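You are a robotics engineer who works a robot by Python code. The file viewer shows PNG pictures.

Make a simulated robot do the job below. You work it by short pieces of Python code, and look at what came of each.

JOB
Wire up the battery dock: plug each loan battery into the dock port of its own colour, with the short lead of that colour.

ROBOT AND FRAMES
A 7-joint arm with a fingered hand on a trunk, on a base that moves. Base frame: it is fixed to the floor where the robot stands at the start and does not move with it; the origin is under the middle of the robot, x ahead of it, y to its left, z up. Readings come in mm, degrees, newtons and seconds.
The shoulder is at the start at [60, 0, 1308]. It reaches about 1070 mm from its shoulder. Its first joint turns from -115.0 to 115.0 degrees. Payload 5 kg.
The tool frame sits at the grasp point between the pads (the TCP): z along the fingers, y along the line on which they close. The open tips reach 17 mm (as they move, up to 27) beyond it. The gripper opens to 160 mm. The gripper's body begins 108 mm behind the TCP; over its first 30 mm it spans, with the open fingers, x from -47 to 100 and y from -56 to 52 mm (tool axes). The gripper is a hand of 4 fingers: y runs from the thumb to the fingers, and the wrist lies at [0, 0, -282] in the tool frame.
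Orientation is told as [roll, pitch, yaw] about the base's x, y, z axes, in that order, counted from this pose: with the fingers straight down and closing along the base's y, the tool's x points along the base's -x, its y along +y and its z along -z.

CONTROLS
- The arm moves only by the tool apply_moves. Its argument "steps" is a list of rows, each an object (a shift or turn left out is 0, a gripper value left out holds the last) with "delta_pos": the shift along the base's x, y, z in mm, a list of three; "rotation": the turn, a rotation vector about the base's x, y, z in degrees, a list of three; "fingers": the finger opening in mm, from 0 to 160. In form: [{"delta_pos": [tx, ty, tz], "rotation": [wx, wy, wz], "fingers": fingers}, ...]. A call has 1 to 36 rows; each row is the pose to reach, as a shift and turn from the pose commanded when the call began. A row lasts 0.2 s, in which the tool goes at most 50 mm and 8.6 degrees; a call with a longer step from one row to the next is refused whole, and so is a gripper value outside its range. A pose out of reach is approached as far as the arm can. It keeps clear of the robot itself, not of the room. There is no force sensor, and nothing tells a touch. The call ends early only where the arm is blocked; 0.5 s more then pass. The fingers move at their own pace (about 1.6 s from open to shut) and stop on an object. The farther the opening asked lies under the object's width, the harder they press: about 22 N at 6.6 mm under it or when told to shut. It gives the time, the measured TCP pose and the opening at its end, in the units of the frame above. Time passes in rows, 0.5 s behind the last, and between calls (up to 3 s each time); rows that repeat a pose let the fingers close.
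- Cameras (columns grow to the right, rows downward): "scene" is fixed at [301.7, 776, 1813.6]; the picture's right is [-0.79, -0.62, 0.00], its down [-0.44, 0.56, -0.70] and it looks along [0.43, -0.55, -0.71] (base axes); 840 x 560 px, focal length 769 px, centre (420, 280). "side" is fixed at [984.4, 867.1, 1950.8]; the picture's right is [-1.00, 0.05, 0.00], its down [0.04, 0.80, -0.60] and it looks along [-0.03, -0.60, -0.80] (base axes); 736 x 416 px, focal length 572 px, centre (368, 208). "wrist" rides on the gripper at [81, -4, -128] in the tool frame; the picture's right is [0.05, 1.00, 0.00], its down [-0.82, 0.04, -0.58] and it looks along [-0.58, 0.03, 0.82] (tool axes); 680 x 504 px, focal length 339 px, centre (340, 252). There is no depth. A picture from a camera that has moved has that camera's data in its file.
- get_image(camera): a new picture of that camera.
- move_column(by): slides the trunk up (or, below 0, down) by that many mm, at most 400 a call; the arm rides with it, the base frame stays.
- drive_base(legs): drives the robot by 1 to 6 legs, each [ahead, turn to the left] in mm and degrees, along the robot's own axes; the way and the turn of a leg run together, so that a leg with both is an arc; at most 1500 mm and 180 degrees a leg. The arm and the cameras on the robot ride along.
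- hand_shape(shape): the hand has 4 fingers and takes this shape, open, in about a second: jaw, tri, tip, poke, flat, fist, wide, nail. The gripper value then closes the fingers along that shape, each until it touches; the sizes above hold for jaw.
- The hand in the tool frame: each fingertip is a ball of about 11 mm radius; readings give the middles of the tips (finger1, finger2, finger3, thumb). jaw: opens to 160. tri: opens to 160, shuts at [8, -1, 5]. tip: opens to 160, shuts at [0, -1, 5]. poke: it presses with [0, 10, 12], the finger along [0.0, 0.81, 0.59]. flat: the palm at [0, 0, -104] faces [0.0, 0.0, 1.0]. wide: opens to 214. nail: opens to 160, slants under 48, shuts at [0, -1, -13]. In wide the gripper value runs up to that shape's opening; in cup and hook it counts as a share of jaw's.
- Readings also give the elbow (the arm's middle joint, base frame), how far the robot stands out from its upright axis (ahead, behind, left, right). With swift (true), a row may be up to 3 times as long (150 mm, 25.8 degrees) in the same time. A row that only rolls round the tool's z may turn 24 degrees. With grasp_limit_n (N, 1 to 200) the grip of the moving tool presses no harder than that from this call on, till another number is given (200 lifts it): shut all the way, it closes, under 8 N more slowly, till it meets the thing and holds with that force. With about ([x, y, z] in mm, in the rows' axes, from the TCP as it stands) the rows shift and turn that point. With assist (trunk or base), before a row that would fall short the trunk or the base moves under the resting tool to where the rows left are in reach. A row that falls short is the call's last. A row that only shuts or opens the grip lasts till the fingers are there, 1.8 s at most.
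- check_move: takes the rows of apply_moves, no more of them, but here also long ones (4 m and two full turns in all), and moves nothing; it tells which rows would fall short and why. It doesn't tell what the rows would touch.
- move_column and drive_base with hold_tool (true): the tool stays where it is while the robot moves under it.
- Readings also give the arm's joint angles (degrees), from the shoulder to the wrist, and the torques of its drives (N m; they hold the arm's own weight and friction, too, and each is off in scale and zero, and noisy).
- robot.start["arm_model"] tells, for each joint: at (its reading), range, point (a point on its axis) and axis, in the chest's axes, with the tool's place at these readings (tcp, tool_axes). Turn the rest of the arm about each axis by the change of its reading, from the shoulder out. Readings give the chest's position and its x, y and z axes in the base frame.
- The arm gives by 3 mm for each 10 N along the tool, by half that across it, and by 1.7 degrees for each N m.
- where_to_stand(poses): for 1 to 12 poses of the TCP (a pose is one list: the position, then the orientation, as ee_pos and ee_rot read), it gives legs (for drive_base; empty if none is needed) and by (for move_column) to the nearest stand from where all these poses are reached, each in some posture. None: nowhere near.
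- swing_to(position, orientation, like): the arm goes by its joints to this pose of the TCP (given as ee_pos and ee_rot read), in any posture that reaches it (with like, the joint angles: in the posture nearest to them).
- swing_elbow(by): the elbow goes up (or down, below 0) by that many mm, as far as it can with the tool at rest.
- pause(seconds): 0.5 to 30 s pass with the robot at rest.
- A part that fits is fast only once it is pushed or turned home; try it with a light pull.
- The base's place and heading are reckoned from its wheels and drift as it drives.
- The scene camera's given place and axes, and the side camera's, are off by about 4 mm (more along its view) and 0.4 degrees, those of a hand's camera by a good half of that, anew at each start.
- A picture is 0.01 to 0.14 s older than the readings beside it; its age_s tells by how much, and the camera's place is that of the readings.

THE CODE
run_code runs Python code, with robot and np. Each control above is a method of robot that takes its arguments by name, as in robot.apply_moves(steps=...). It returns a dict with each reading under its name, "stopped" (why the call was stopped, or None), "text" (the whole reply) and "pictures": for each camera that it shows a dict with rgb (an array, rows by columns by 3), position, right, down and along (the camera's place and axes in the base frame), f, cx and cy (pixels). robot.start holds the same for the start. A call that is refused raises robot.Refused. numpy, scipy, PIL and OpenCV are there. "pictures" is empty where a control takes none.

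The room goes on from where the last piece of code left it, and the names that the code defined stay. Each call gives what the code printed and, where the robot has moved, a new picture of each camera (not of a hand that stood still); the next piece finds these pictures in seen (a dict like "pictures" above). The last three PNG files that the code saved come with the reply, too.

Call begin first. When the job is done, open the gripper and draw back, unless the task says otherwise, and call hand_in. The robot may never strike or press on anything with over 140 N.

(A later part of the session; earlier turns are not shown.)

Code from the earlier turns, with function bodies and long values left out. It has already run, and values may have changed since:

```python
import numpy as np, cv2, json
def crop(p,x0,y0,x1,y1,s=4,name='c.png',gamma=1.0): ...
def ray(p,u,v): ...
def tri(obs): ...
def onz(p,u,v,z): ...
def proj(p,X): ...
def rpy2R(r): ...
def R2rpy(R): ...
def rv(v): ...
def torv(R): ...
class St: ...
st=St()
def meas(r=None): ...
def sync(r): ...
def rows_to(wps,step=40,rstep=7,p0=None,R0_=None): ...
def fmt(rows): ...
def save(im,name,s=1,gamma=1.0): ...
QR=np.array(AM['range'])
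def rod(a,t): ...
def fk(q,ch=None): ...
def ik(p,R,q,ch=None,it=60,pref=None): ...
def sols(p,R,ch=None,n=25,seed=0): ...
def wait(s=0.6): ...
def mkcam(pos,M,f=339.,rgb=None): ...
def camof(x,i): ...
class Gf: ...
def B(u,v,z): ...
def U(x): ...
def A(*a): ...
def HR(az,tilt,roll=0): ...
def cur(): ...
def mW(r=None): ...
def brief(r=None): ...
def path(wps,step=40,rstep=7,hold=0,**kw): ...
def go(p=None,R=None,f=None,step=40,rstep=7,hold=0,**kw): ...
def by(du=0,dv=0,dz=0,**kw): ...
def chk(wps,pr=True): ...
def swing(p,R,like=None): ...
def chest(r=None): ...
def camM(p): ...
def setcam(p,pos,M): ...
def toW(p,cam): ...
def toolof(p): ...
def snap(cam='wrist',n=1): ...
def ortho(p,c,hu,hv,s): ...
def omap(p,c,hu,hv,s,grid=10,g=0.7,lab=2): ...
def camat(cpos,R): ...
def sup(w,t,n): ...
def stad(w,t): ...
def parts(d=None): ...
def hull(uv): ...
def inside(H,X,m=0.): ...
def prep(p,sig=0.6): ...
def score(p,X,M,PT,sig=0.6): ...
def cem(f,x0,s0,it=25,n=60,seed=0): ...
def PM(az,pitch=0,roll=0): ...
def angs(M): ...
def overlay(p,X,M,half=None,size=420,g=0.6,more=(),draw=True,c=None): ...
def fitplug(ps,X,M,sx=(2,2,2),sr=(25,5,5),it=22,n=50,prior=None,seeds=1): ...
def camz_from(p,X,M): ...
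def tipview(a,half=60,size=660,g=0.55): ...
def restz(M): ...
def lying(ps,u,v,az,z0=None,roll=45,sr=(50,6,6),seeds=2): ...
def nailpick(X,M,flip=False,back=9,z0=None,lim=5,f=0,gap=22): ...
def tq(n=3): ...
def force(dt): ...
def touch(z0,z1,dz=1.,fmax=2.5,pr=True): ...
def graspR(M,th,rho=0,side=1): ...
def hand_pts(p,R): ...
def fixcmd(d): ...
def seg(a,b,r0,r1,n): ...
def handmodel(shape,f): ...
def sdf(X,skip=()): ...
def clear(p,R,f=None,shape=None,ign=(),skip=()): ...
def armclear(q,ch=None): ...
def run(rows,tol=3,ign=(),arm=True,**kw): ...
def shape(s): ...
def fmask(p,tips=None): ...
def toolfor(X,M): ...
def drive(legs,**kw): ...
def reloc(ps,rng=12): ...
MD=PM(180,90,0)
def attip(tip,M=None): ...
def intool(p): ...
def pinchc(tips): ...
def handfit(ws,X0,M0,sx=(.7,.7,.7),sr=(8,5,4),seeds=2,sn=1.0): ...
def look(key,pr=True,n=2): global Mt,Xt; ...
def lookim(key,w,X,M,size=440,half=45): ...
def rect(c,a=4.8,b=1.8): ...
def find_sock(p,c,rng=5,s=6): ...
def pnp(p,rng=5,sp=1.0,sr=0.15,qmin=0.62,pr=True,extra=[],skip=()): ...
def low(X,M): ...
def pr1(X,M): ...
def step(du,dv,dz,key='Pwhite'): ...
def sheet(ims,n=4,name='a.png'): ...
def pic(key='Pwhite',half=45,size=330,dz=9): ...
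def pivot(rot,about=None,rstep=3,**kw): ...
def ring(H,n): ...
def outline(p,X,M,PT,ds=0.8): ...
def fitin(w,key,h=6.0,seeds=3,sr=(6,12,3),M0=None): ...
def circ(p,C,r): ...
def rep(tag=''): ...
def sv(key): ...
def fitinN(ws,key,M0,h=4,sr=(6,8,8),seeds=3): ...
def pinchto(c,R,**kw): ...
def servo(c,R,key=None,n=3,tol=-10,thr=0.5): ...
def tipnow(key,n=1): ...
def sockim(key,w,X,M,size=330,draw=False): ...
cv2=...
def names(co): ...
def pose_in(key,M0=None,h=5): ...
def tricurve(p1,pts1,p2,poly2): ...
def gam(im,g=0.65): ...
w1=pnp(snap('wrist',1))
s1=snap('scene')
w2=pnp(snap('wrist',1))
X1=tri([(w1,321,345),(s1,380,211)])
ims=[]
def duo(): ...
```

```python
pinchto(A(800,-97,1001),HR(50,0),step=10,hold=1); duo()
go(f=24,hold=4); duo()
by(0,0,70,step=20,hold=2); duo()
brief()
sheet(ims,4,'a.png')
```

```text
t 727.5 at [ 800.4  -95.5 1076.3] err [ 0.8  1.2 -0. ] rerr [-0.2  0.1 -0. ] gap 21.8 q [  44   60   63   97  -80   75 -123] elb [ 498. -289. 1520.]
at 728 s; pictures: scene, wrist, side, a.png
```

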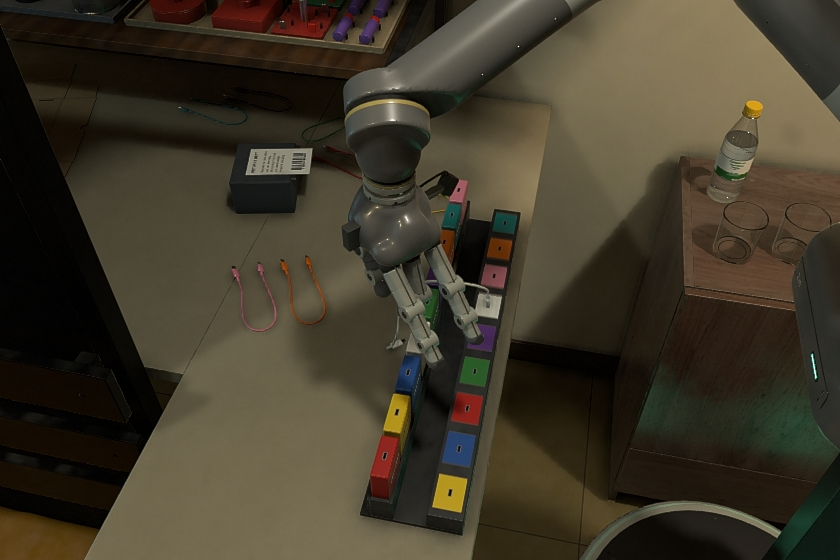

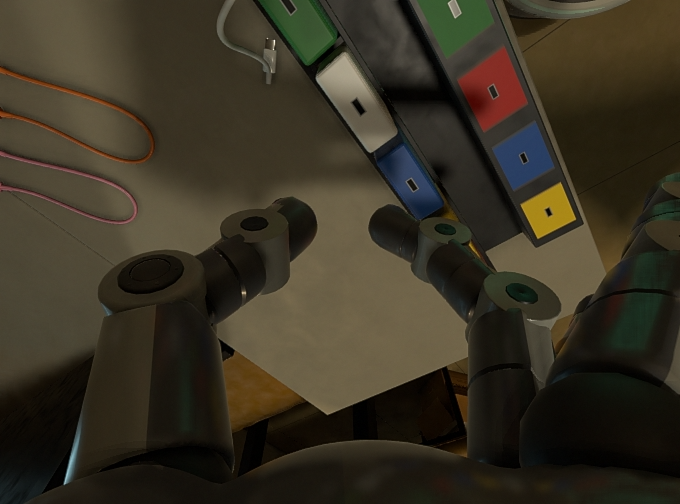

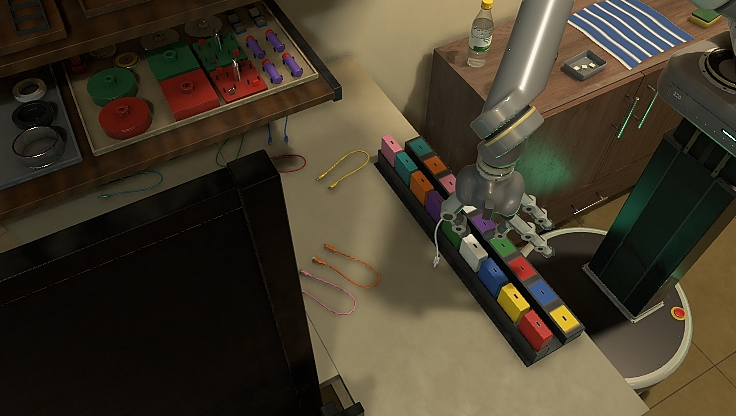

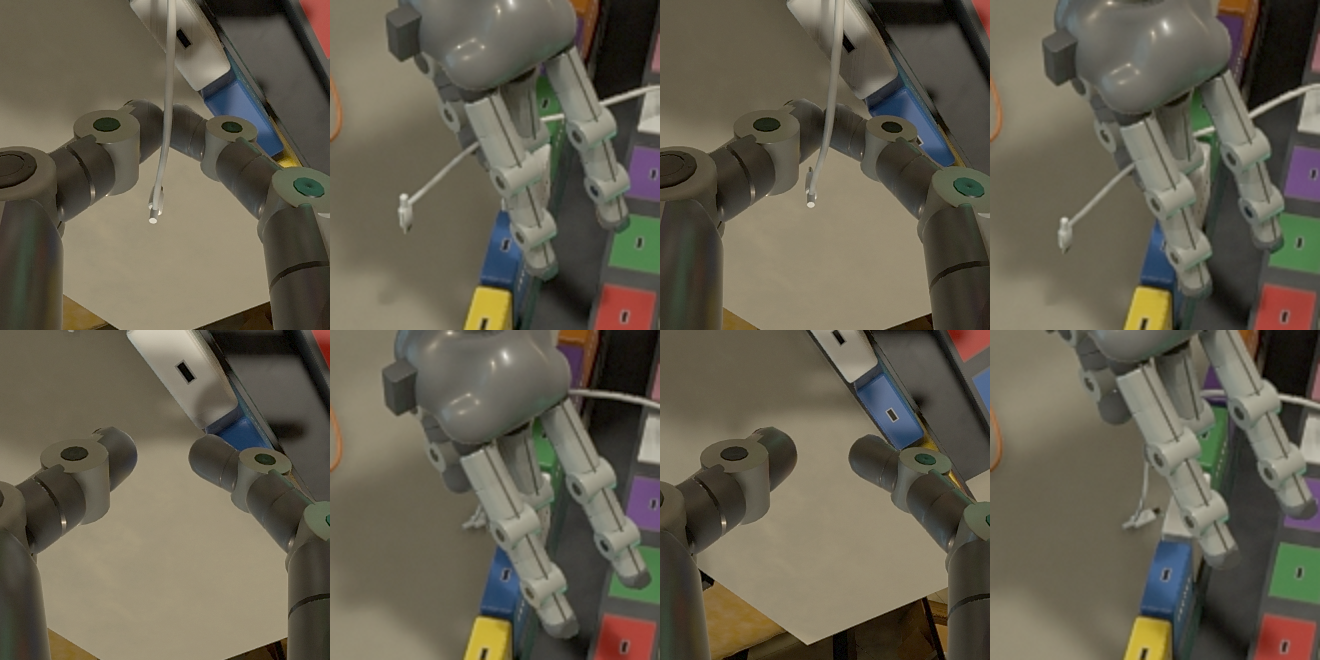

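```python
pinchto(A(770,-225,1085),HR(5,0),f=40,hold=2)
wa=pnp(snap('wrist',2)); sc=snap('scene',2); sd=snap('side',2)
crop(wa,230,0,450,230,s=4,name='a.png',gamma=0.7)
crop(sd,420,170,500,270,s=8,name='b.png',gamma=0.7)
```

```text
pnp [-0.51  0.18 -1.61 -0.16 -0.24  0.11] n 9 good 9 med 0.04
at 729 s; pictures: scene, wrist, side, a.png, b.png
```

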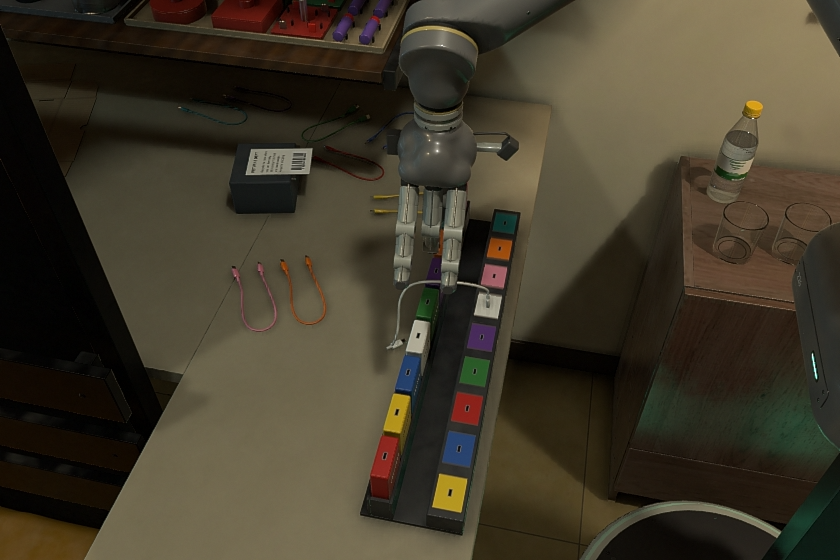

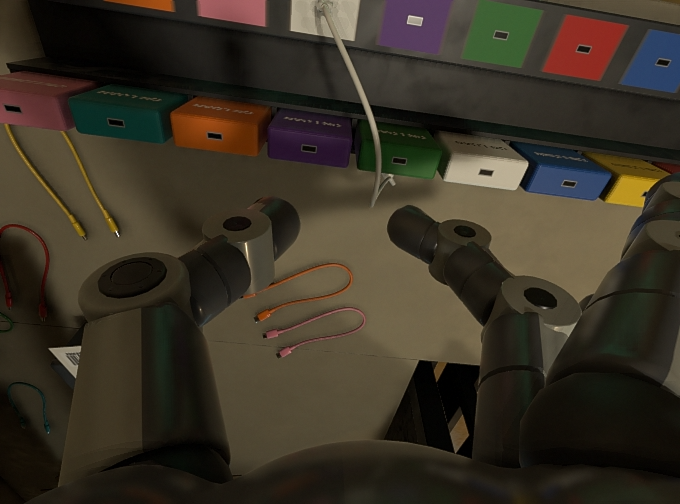

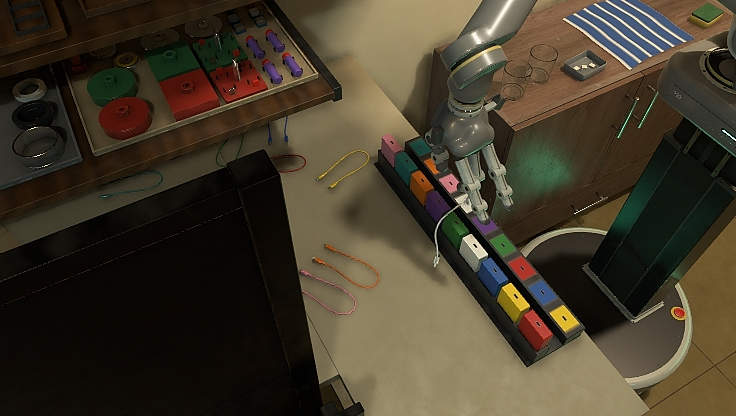

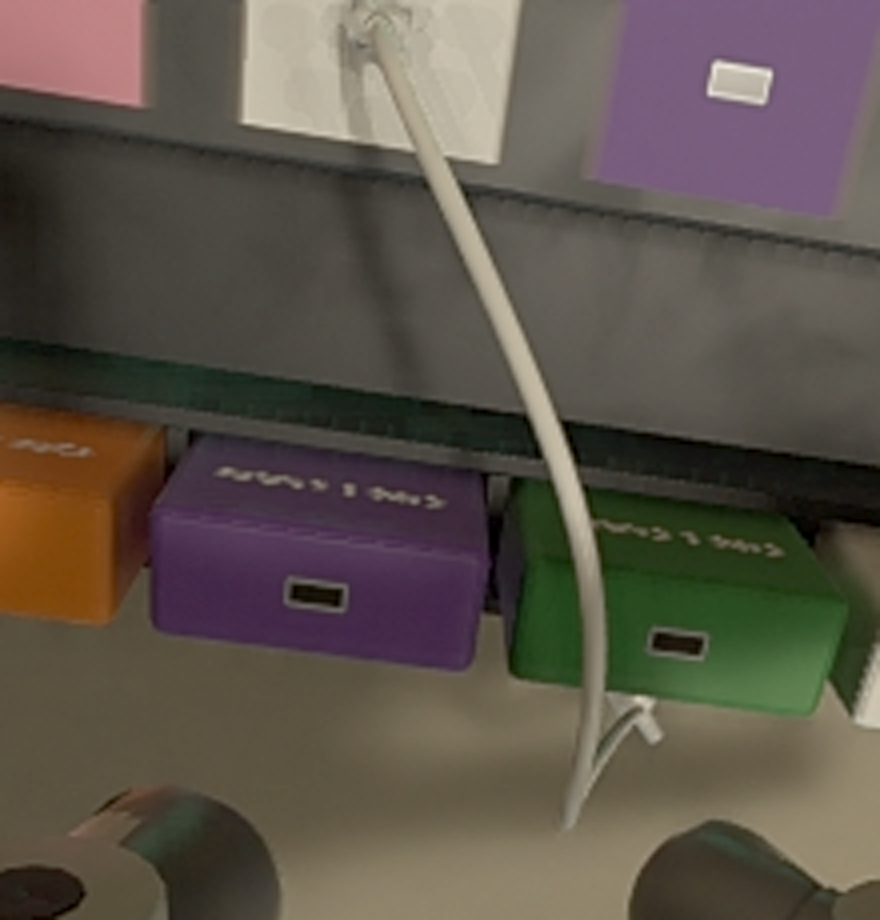

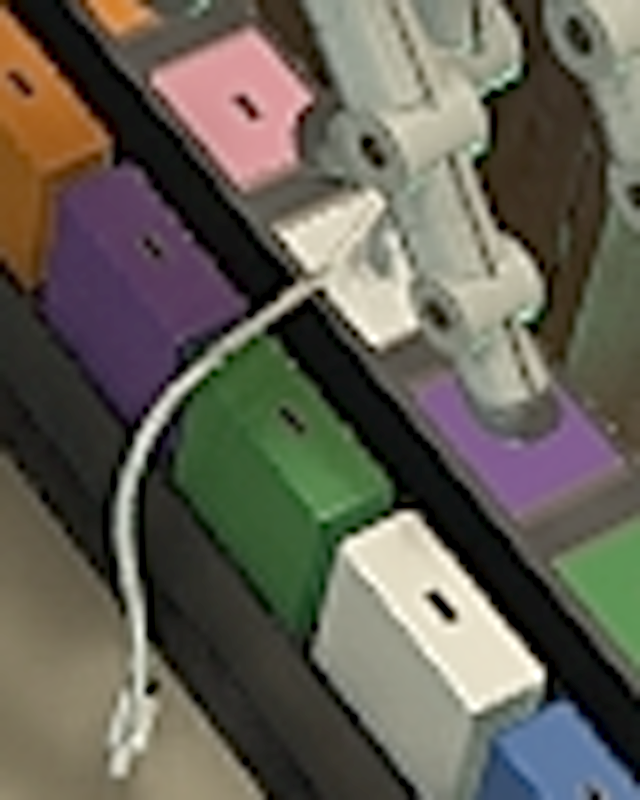

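```python
cab=tricurve(wa,[(338,40),(350,66),(362,92)],sc,[(489,289),(480,286.5),(465,284),(450,283),(435,282.5),(420,283)])
c=cab[1]+A(0,0,-18); Rh=HR(20,0); print(c)
ims=[]
pinchto(c+A(0,0,70),Rh,f=36)
pinchto(c,Rh,hold=1)
go(f=0,hold=4,grasp_limit_n=5); duo()
for c,az in [((740,-225,1000),15),((775,-220,1060),10),((760,-230,1105),0),((700,-240,1120),-30),((640,-245,1100),-60)]:
    pinchto(A(*c),HR(az,0),step=20)
    if az in (10,-30,-60): wait(0.5); duo()
brief()
sheet(ims,4,'a.png')
```

```text
(338, 40) [ 704.2 -235.9  970. ] 0.07
(350, 66) [ 716.  -226.7  980. ] 0.08
(362, 92) [ 728.1 -217.6  989.2] 0.04
[ 716.03 -226.73  961.99]
t 745.2 at [ 639.6 -245.7 1106.5] err [-0.9 -1.   1.2] rerr [0.1 0.1 0.2] gap 0.1 q [ 74  40  63 122 -64  58 -26] elb [ 328. -323. 1623.]
at 746 s; pictures: scene, wrist, side, a.png
```

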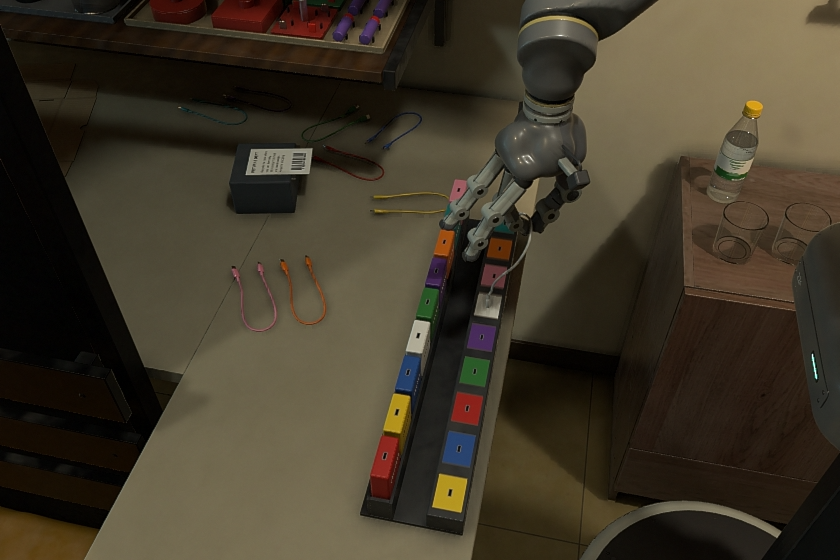

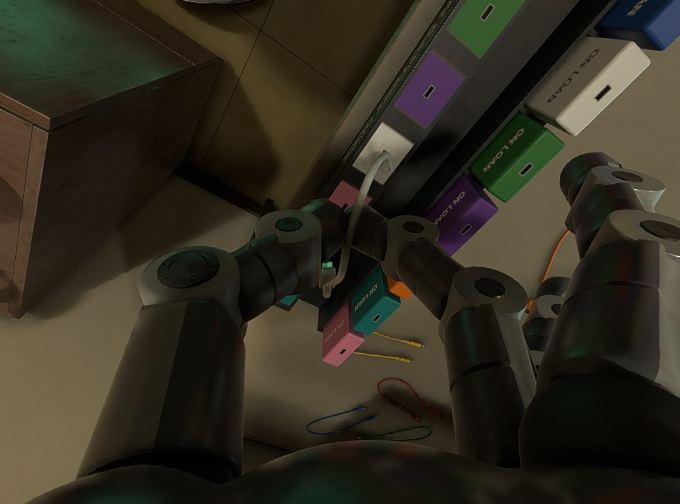

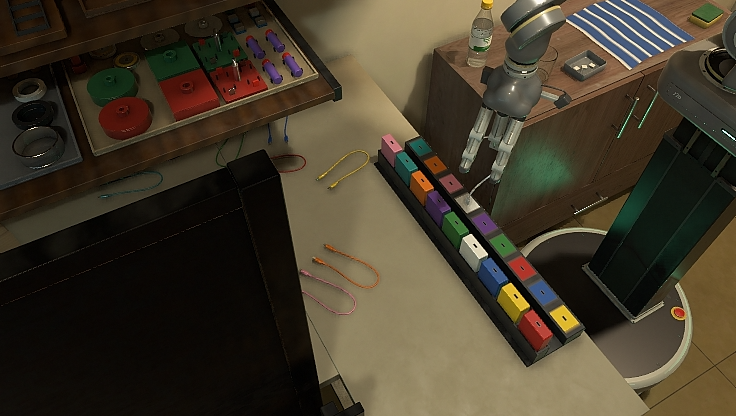

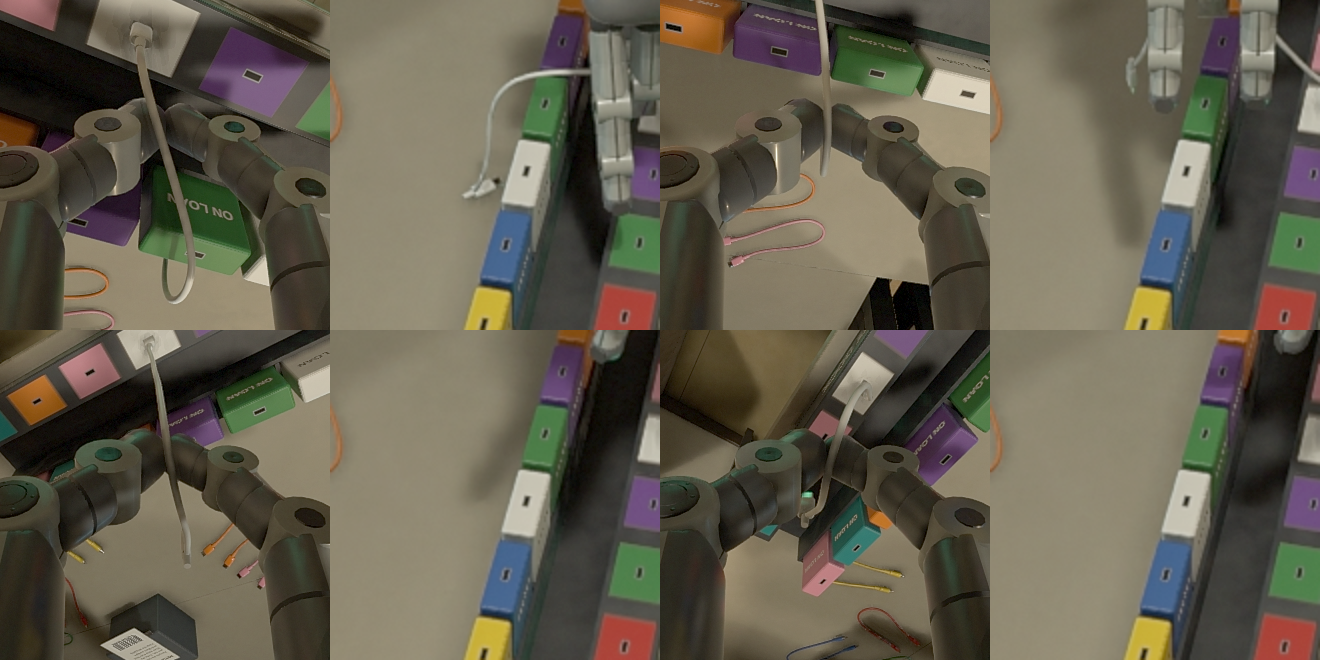

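```python
ims=[]
for c,az in [((600,-250,1060),-115),((565,-248,990),-165),((575,-248,910),-175)]:
    pinchto(A(*c),HR(az,0),step=20); brief()
wait(0.5)
go(f=30,hold=4)
by(0,0,40); by(-10,0,80)
brief()
```

```text
t 748.4 at [ 599.8 -252.5 1066.3] err [-0.7 -2.3  1. ] rerr [-0.2  0.1 -0.1] gap 0.1 q [ 71  36  53 128 -60  46  31] elb [ 337. -303. 1634.] 
t 750.5 at [ 564.3 -248.9  995.7] err [-0.8 -0.4  0.4] rerr [ 0.2  0.1 -0.3] gap 0.1 q [ 58  38  34 133 -62  29  90] elb [ 380. -290. 1623.] 
t 752.2 at [ 573.4 -247.9  914.7] err [-1.6  0.6 -0.6] rerr [-0.1 -0.1 -0.2] gap 0.1 q [ 43  47  18 128 -70  17 115] elb [ 458. -283. 1575.] 
t 756.8 at [ 564.  -248.9 1036.9] err [-1.  -0.4  1.6] rerr [-0.2 -0.1 -0.1] gap 29.9 q [ 62  32  39 134 -54  32  91] elb [ 356. -268. 1654.]
at 757 s; pictures: scene, wrist, side
```

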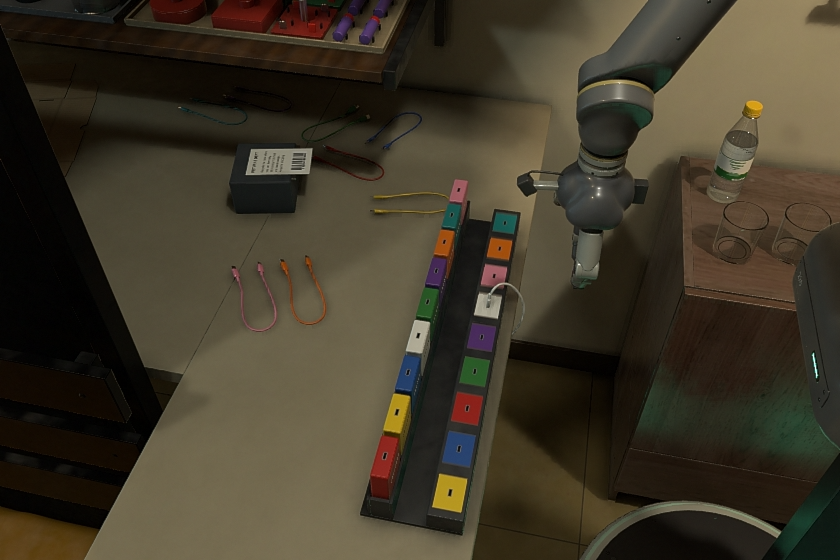

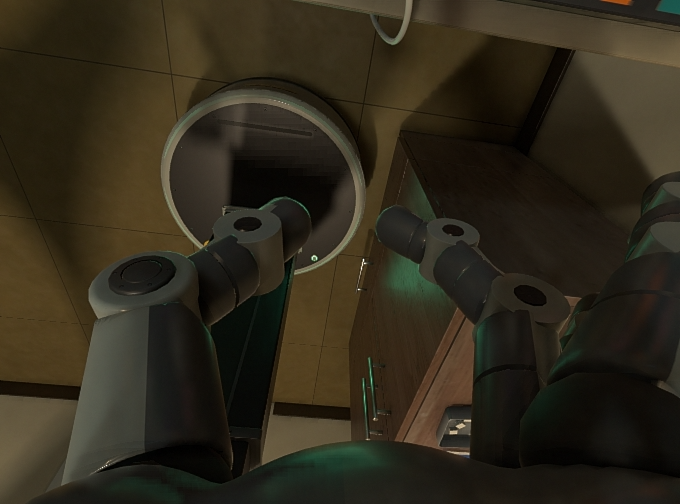

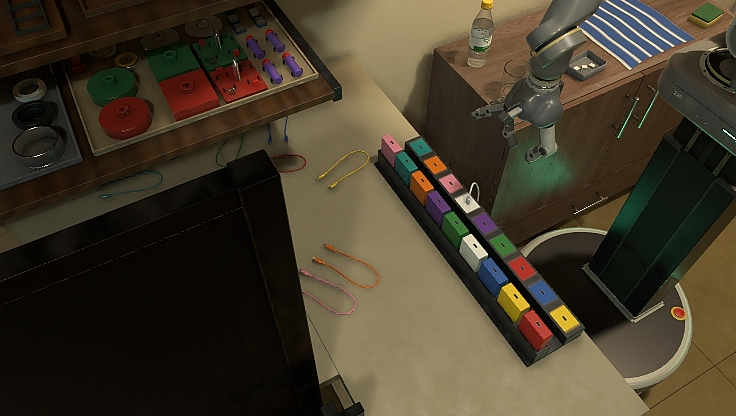

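```python
go(A(570,-248,1030),HR(-90,0)); go(A(590,-240,1000),HR(0,5))
print(chk([(A(590,-235,900),HR(0,20)),(A(580,-230,830),HR(0,30))]))
go(A(590,-235,900),HR(0,20)); go(A(580,-230,830),HR(0,30),f=40,hold=2); brief()
w1=snap('wrist',3)
save(w1['rgb'],'a.png',1.5,0.55)
```

```text
every row is in reach
True
EXTRA [('out of reach, approached as far as the arm can', 'row 2 (row 2: joint 5 at its end (1 is at the shoulder); short by 29.0 mm and 4.0 degrees)')]
Traceback (most recent call last):
  File "code104", line 3, in <module>
    go(A(590,-235,900),HR(0,20)); go(A(580,-230,830),HR(0,30),f=40,hold=2); brief()
                                  ~~^^^^^^^^^^^^^^^^^^^^^^^^^^^^^^^^^^^^^^
RuntimeError: short
at 769 s; pictures: scene, wrist, side
```

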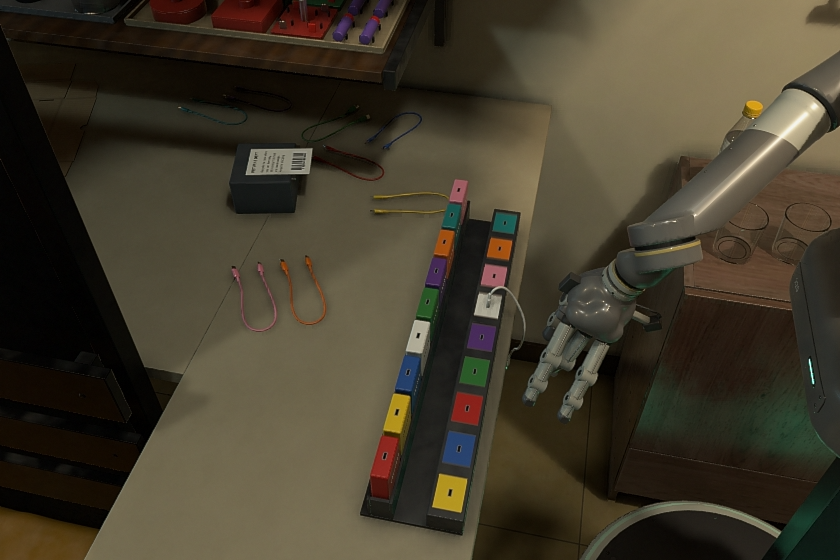

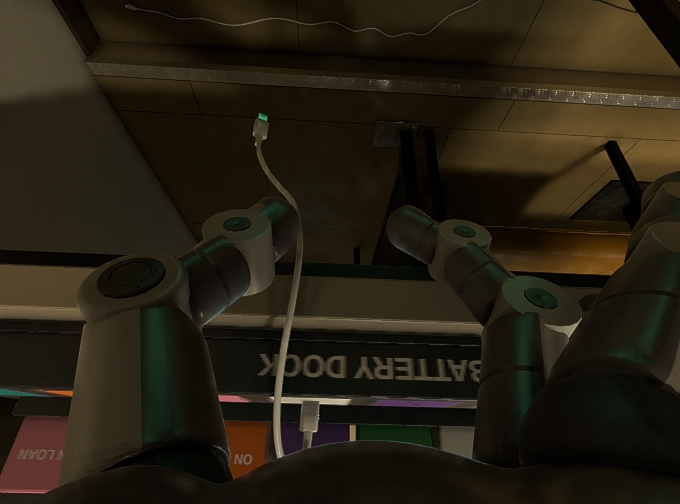

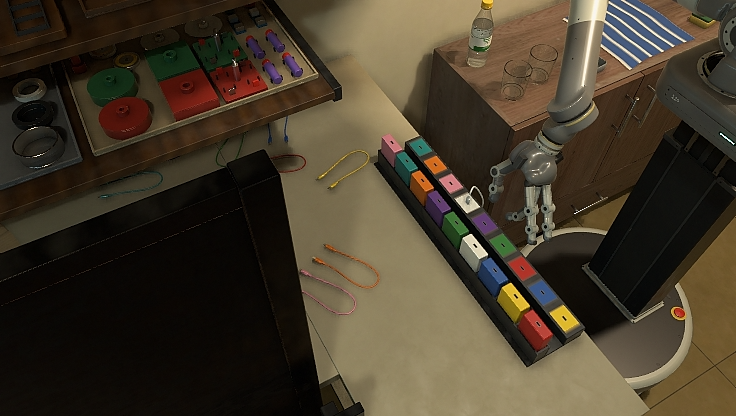

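```python
brief(); print(QR); print(cur())
w1=snap('wrist',3); sc=snap('scene',3)
crop(w1,225,90,305,170,s=8,name='a.png',gamma=0.55)
crop(sc,470,280,550,390,s=7,name='b.png',gamma=0.6)
print(chest())
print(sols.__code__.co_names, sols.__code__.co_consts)
```

```text
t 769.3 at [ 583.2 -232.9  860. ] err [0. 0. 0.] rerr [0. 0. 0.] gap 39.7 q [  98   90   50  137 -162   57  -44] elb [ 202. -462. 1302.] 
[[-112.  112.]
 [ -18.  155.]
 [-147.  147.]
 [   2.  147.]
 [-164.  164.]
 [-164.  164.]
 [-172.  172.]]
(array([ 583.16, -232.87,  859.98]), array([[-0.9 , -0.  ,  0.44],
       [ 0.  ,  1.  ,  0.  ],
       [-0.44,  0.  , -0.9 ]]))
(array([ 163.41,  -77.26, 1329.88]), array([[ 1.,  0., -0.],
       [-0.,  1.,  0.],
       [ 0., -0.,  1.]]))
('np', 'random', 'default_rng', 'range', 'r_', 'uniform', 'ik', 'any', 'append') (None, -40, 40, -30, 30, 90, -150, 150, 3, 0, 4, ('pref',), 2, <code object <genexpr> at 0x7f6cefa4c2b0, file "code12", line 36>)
at 769 s; pictures: a.png, b.png
```

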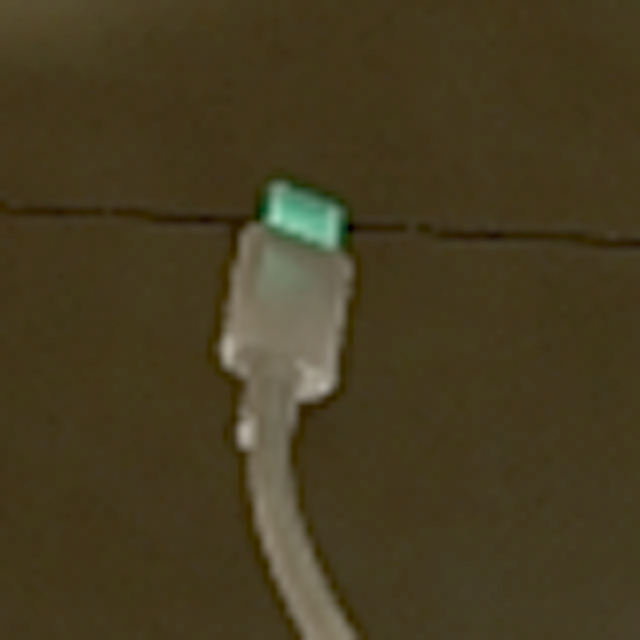

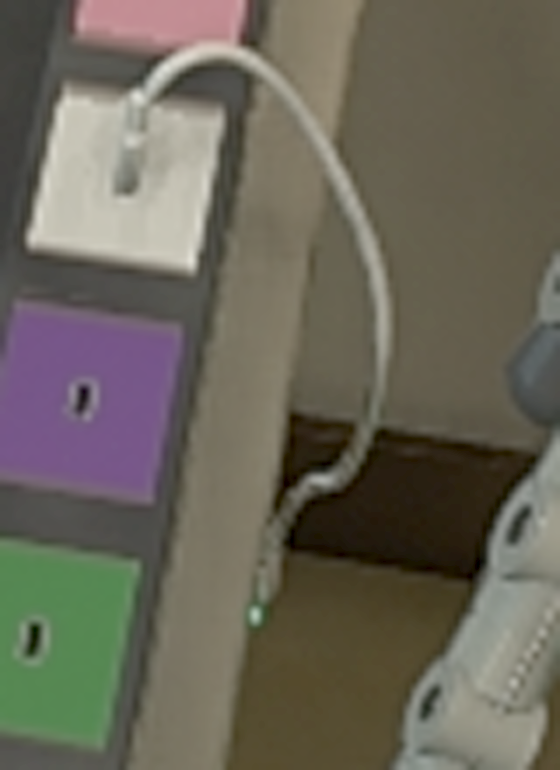

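```python
Xh=tri([(w1,263,117),(sc,506.4,367.4)]); print(Xh)
def qnow(): return list(st.r['joint angles'])
def col(d):
    p_,R_=cur()
    r=robot.move_column(by=d,hold_tool=True); st.r=r
    if r['stopped']: print('STOP',r['stopped'])
    swing(p_,R_,like=qnow()); brief()
def postures(p,R,ch=None,n=25):
    ss=sols(p,R,ch=ch,n=n)
    for s in ss[:8]: print(s if not isinstance(s,np.ndarray) else np.round(s))
swing(A(590,-235,950),HR(0,5),like=[50,45,30,128,-70,25,-60]); brief()
ch=chest()
for dz in (0,-150,-300):
    print(dz); postures(A(625,-270,770),HR(0,30),ch=(ch[0]+A(0,0,dz),ch[1]))
```

```text
(array([ 649.85, -299.87,  702.61]), [0.62, 0.62])
t 772.7 at [ 589.3 -236.   950.6] err [-0.7 -1.   0.6] rerr [0.1 0.1 0.1] gap 39.5 q [ 48  41  25 132 -74  17 -55] elb [ 422. -278. 1595.] 
0
[ 33.  73.  -2. 121. 139.  50.  68.]
[  8.  79. -23. 121. -13. -66. -52.]
[100. 104.  47. 121.  39. -49. 155.]
-150
[  84.   66.   45.  136. -163.   35.  -11.]
[ 26.  49. -10. 136. 131.  44.  85.]
[  9.  53. -26. 136. -29. -55. -55.]
[ 94.  76.  53. 136.  49. -44. 169.]
-300
[ 16.  22. -21. 143. -62. -30. -43.]
[ 23.  21. -14. 143. 104.  27. 120.]
[  93.   38.   61.  143. -126.   16.  -19.]
[ 94.  40.  63. 143.  66. -18. 165.]
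at 773 s; pictures: scene, wrist, side
```

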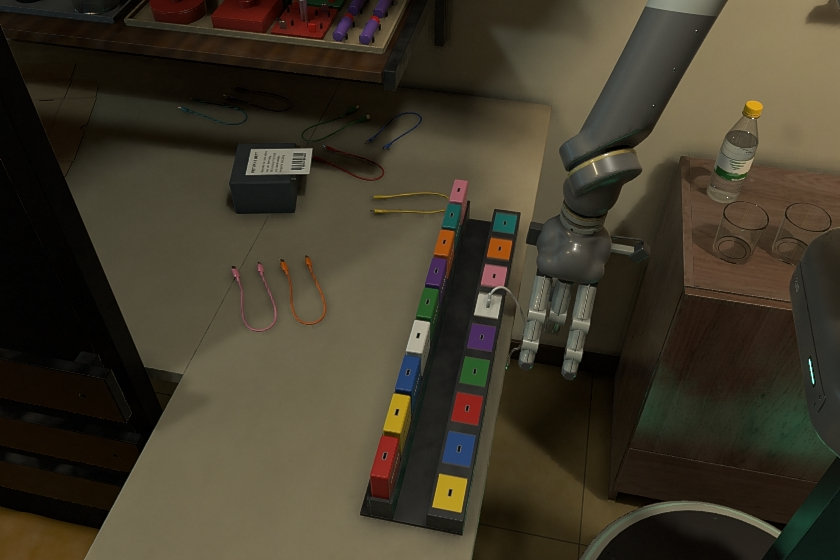

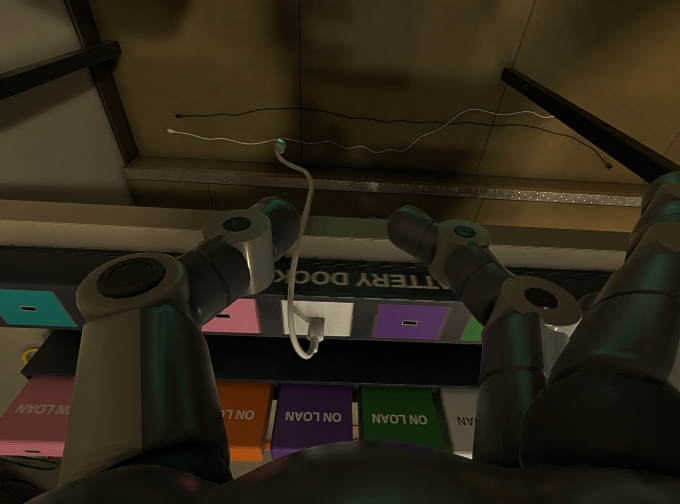

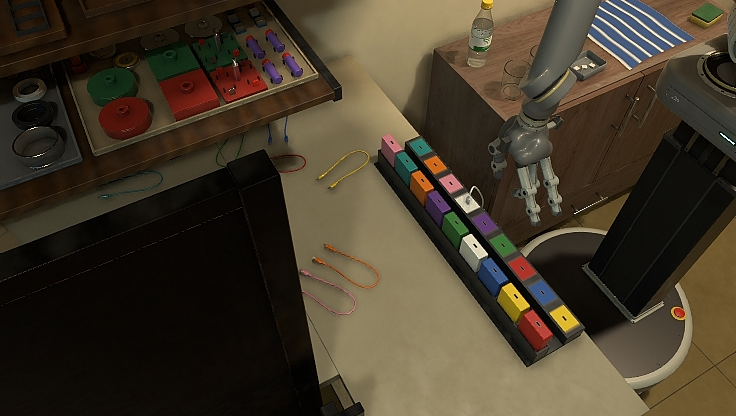

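```python
print(ik(A(650,-300,730),HR(0,40),np.array([-60,60,-60,110,90,50,60.]),ch=chest()))
print(fk(np.array(qnow()))) 
```

```text
(array([  4.75,  93.02, -28.45, 110.95, 130.99,  83.66,  91.55]), np.float64(1.594216247500633e-05))
(array([ 588.41, -234.56,  949.79]), array([[-1.  , -0.  ,  0.08],
       [-0.  ,  1.  ,  0.  ],
       [-0.08,  0.  , -1.  ]]), array([[ 223.68,  -77.78, 1230.28],
       [ 223.68,  -77.81, 1330.28],
       [ 274.43, -135.41, 1417.32],
       [ 423.25, -278.76, 1596.8 ],
       [ 491.17, -278.9 , 1483.75],
       [ 564.99, -235.32, 1230.62],
       [ 570.85, -235.17, 1160.86]]), array([[-0.  ,  0.  , -1.  ],
       [ 0.75,  0.66,  0.  ],
       [ 0.44, -0.5 ,  0.75],
       [ 0.47,  0.84,  0.28],
       [ 0.28,  0.16, -0.95],
       [-0.45,  0.71, -0.54],
       [ 0.08,  0.  , -1.  ]]))
at 773 s; pictures: none, as the robot has not moved
```

```python
def jac(q,ch=None):
    p_,R_,P,Ax=fk(np.array(q,float),ch)
    return np.vstack([np.cross(Ax,p_-P).T/300.,Ax.T])
def manifold(p,R,q,ch=None,n=40,ds=6):
    q=ik(p,R,np.array(q,float),ch=ch)[0]; out=[q]
    for sg in (1,-1):
        qq=q.copy(); prev=None; L=[]
        for i in range(n):
            nv=np.linalg.svd(jac(qq,ch))[2][-1]
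            if prev is None: nv=nv*np.sign(nv[2])*sg
            elif nv@prev<0: nv=-nv
            prev=nv; q2=qq+ds*nv
            for k in range(3):
                p_,R_=fk(q2,ch)[:2]; e=np.r_[(p-p_)/300.,np.radians(torv(R@R_.T))]
                q2=q2+np.degrees(np.linalg.pinv(jac(q2,ch))@e)
            if (q2<QR[:,0]).any() or (q2>QR[:,1]).any(): break
            qq=q2; L.append(qq)
        out=out+L if sg==1 else L[::-1]+out
    return np.array(out)
def showman(p,R,q,ch=None,k=5):
    for qq in manifold(p,R,q,ch)[::k]: print(np.round(qq).astype(int),'elb',np.round(fk(qq,ch)[2][3]))
print('here'); showman(A(600,-235,1020),HR(0,0),qnow())
print('grasp'); showman(A(650,-300,730),HR(0,40),[5,93,-28,111,131,84,92])
print('bat az0'); showman(A(772,-115,1000),HR(0,30),[5,50,-28,111,131,44,92])
print('bat az180'); showman(A(772,-115,1000),HR(180,25),[5,50,-28,80,31,94,-92])
```

```text
here
[ -19   40  -47  129   44   40 -170] elb [ 486.  -18. 1611.]
[  -7   33  -32  129   31   32 -155] elb [ 465.  -72. 1635.]
[   6   30  -18  129   15   28 -139] elb [ 447. -116. 1646.]
[  19   29   -4  129   -2   26 -124] elb [ 432. -153. 1650.]
[  32   29   10  129  -19   27 -108] elb [ 417. -190. 1649.]
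[ 44  31  24 129 -37  29 -94] elb [ 400. -229. 1642.]
[ 57  36  39 129 -55  35 -81] elb [ 379. -275. 1627.]
[ 69  43  53 129 -73  45 -73] elb [ 353. -332. 1595.]
[ 78  55  66 129 -89  60 -70] elb [ 324. -392. 1537.]
[  84   70   75  129 -104   78  -72] elb [ 298. -439. 1455.]
[  87   84   83  129 -119   97  -78] elb [ 282. -461. 1364.]
[  88   98   89  129 -135  116  -88] elb [ 276. -460. 1278.]
[  88  109   95  129 -152  133 -101] elb [ 278. -443. 1207.]
grasp
[-55 143 -51 111 163  95 158] elb [ 370.   78. 1005.]
[-39 130 -51 111 153  98 140] elb [ 461.   77. 1064.]
[-25 115 -46 111 143  97 121] elb [ 543.   36. 1140.]
[ -9 102 -38 111 135  91 104] elb [ 595.  -46. 1220.]
[  8  91 -26 111 130  82  89] elb [ 603. -152. 1287.]
[ 26  85 -12 111 129  70  74] elb [ 568. -259. 1326.]
[ 45  83   2 111 131  58  60] elb [ 501. -351. 1336.]
[ 62  86  15 111 136  47  43] elb [ 417. -415. 1320.]
[ 76  91  26 111 146  39  23] elb [ 334. -448. 1287.]
[ 87  98  34 111 158  34   1] elb [ 264. -455. 1246.]
bat az0
[-61 100 -82 127 103  94 171] elb [ 445.  233. 1256.]
[-56  81 -72 127 105  75 166] elb [ 470.  219. 1379.]
[-48  64 -61 127 108  56 159] elb [ 487.  164. 1484.]
[-37  51 -46 127 115  40 150] elb [ 495.   87. 1555.]
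[-23  43 -31 127 125  28 137] elb [ 496.   16. 1592.]
[-10  39 -17 127 140  22 121] elb [ 494.  -40. 1607.]
[  0  38  -5 127 156  18 102] elb [ 492.  -83. 1612.]
bat az180
[ -33  109 -105   73   24  162  -24] elb [ 555.   90. 1216.]
[-34 101 -94  73  30 142  -7] elb [ 561.  102. 1259.]
[-34  90 -80  73  28 123   7] elb [ 568.  103. 1322.]
[-30  79 -63  73  21 108  21] elb [ 574.   80. 1388.]
[-23  69 -46  73  10  96  34] elb [ 578.   38. 1441.]
[-13  63 -27  73  -4  89  47] elb [ 579.  -16. 1476.]
[ -2  60  -8  73 -20  86  59] elb [ 577.  -75. 1492.]
[ 10  60  12  73 -37  87  69] elb [ 574. -133. 1490.]
[ 21  64  31  73 -55  91  77] elb [ 569. -189. 1471.]
[ 30  70  48  73 -74  99  82] elb [ 562. -239. 1435.]
[ 36  79  64  73 -94 110  83] elb [ 554. -275. 1385.]
[  39   89   78   73 -115  124   80] elb [ 547. -294. 1330.]
at 773 s; pictures: none, as the robot has not moved
```

```python
def pathcheck(qa,qb,n=14,pr=True):
    qa=np.array(qa,float); qb=np.array(qb,float); worst=(1e9,); pa=fk(qa)[0]; pb=fk(qb)[0]; dev=0; wa_=(1e9,)
    for s in np.linspace(0,1,n):
        q=qa+s*(qb-qa); p_,R_=fk(q)[:2]
        c=clear(p_,R_,st.f)
        if c[0]<worst[0]: worst=tuple(c)+(round(s,2),)
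        a=armclear(q)
        if a[0]<wa_[0]: wa_=tuple(a)
        d=pb-pa; tt=np.clip((p_-pa)@d/max(d@d,1e-6),0,1); dev=max(dev,np.linalg.norm(p_-pa-tt*d))
    if pr: print('path: hand',worst,'arm',wa_,'dev %.0f'%dev)
    return worst[0],wa_[0],dev
def ikn(p,R,q,ch=None,it=40):
    q=np.array(q,float)
    for k in range(it):
        p_,R_=fk(q,ch)[:2]; e=np.r_[(p-p_)/300.,np.radians(torv(R@R_.T))]
        J=jac(q,ch); dq=np.degrees(J.T@np.linalg.solve(J@J.T+1e-3*np.eye(6),e)); m=np.abs(dq).max()
        q=np.clip(q+dq*min(1,15/max(m,1e-9)),QR[:,0]+1,QR[:,1]-1)
        if np.linalg.norm(e)<1e-4: break
    return q,np.linalg.norm(e)
def swq(p,R,like,minc=8,maxdev=80):
    q,e=ikn(p,R,like)
    if e>0.01: raise RuntimeError('no ik %s %.3f'%(np.round(q),e))
    h,a,d=pathcheck(qnow(),q)
    if h<minc or a<minc or d>maxdev: raise RuntimeError('path %s'%np.round(q))
    swing(p,R,like=[float(x) for x in q]); brief()
go(A(585,-235,1020),HR(0,0))
swq(A(585,-235,1020),HR(0,0),[19,29,-4,129,-2,26,-124])
swq(A(565,-290,790),HR(0,35),[8,75,-26,125,-35,-70,-80])
wait(0.5)
w1=snap('wrist',3)
```

```text
path: hand (109.6, 'f2nail', 'bar', np.float64(0.0)) arm (306.2, 18, 'bats') dev 30
t 776.2 at [ 585.5 -234.2 1021.5] err [0.5 0.8 1.5] rerr [-0.   0.2  0.1] gap 39.5 q [  21   28   -2  131   -3   25 -122] elb [ 423. -160. 1656.] 
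path: hand (3.1, 'f3', 'table', np.float64(0.54)) arm (205.1, 18, 'bar') dev 70
Traceback (most recent call last):
  File "code109", line 28, in <module>
    swq(A(565,-290,790),HR(0,35),[8,75,-26,125,-35,-70,-80])
    ~~~^^^^^^^^^^^^^^^^^^^^^^^^^^^^^^^^^^^^^^^^^^^^^^^^^^^^^
  File "code109", line 24, in swq
    if h<minc or a<minc or d>maxdev: raise RuntimeError('path %s'%np.round(q))
                                     ^^^^^^^^^^^^^^^^^^^^^^^^^^^^^^^^^^^^^^^^^
RuntimeError: path [ 28.  77. -16. 128. -14. -74. -69.]
at 776 s; pictures: scene, wrist, side
```

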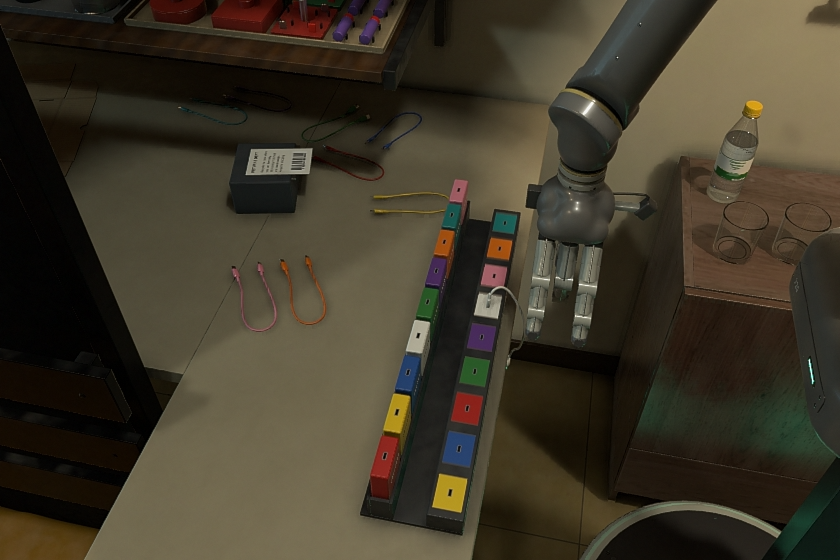

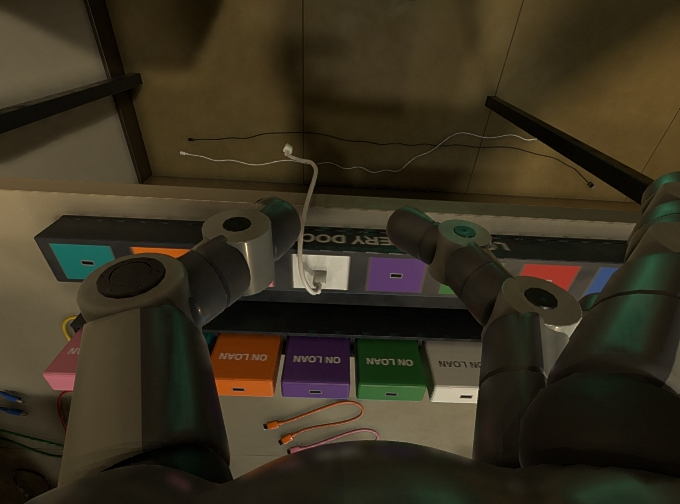

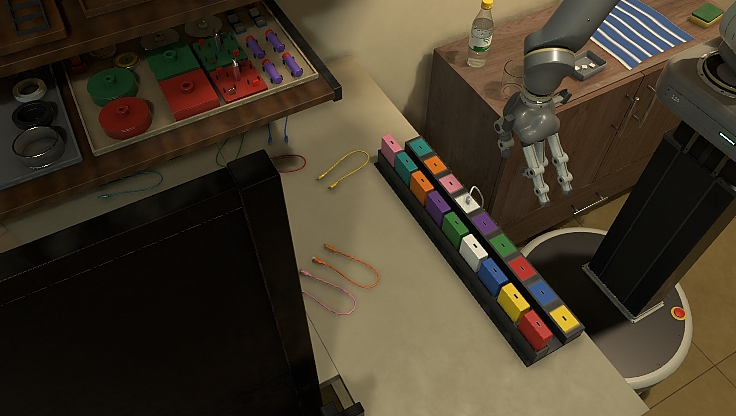

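```python
swq(A(560,-260,920),HR(0,15),[22,50,-8,135,-15,-25,-100])
swq(A(560,-290,780),HR(0,35),[12,77,-26,128,-30,-74,-75])
wait(0.5)
w1=snap('wrist',3)
```

```text
path: hand (72.6, 'f3', 'bar', np.float64(0.77)) arm (279.7, 18, 'bar') dev 24
t 778.3 at [ 558.8 -259.3  920. ] err [-1.2  0.7 -0. ] rerr [-0.   0.1  0.2] gap 39.5 q [ 35  43   1 139 -25 -18 -91] elb [ 463. -246. 1585.] 
path: hand (28.9, 'f3', 'table', np.float64(0.46)) arm (211.2, 18, 'bottle') dev 20
t 780.9 at [ 559.3 -291.1  779.3] err [-0.7 -1.1 -0.7] rerr [ 0.2 -0.1  0.2] gap 39.5 q [ 27  79 -17 127 -13 -76 -68] elb [ 562. -263. 1370.]
at 781 s; pictures: scene, wrist, side
```

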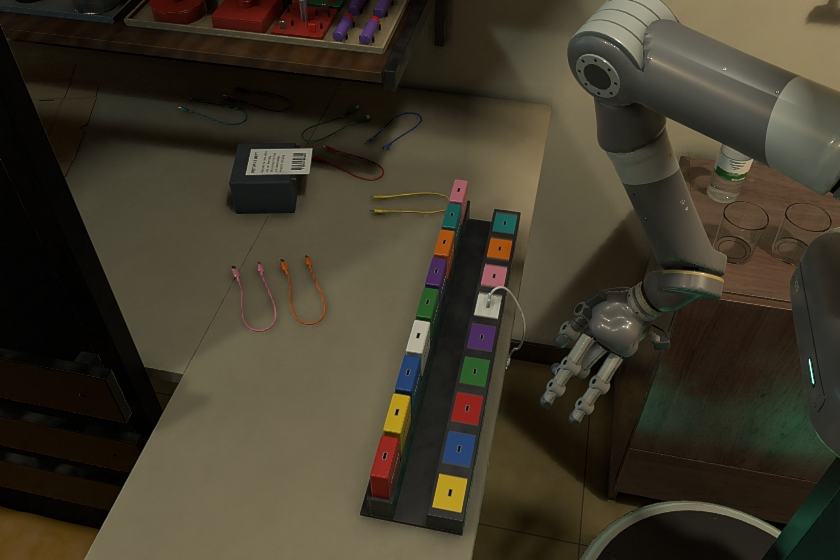

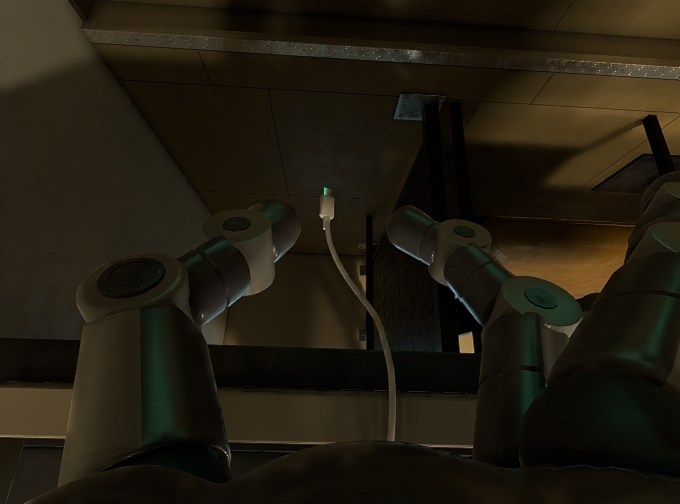

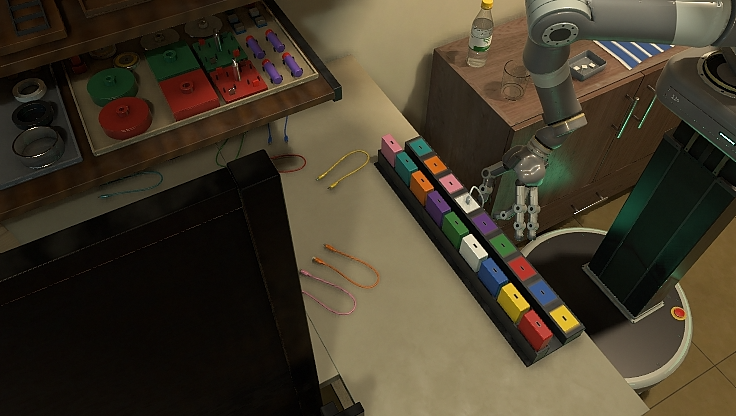

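```python
go(A(575,-350,745),HR(12,35),hold=3); w2=snap('wrist',3)
go(A(590,-290,725),HR(-10,38),hold=3); w3=snap('wrist',3)
brief()
def hangfit(ws,X0,M0=None,yaws=(0,45,90,135),sx=(4,4,4),sr=(20,10,10)):
    M0=MD if M0 is None else M0
    res=[]
    for y in yaws: res+=fitplug(ws,X0,M0@rv([y,0,0]),sx=sx,sr=sr)
    res.sort(key=lambda r:-r[0]); return res
def desc(X,M,o=0):
    yaw=(np.degrees(np.arctan2(M[0,1],-M[1,1]))+90)%180-90
    return 'X %s lean %s yaw %.1f'%(np.round(X-o,1),np.round(np.degrees(np.arcsin(-M[:2,0])),1),yaw)
res=hangfit([w1,w2,w3],A(650,-300,710))
for s,X,M in res: print('%.2f'%s,desc(X,M))
s,X,M=res[0]
sheet([overlay(w,X,M,size=330) for w in (w1,w2,w3)]+[overlay(w,X,M,size=330,draw=False) for w in (w1,w2,w3)],3,'a.png')
```

```text
t 784.6 at [ 590.8 -289.3  725. ] err [ 0.8  0.7 -0. ] rerr [-0.2  0.  -0.1] gap 39.6 q [ 29  86  -9 118   0 -76 -69] elb [ 561. -270. 1316.] 
0.63 X [ 646.  -300.1  714.3] lean [1.3 2. ] yaw -26.2
0.63 X [ 645.5 -300.1  714.6] lean [1.2 1.4] yaw -25.7
0.63 X [ 646.2 -300.1  714.3] lean [1.1 2.1] yaw -28.3
0.63 X [ 645.7 -300.1  714.5] lean [2.  1.1] yaw -29.5
at 785 s; pictures: scene, wrist, side, a.png
```

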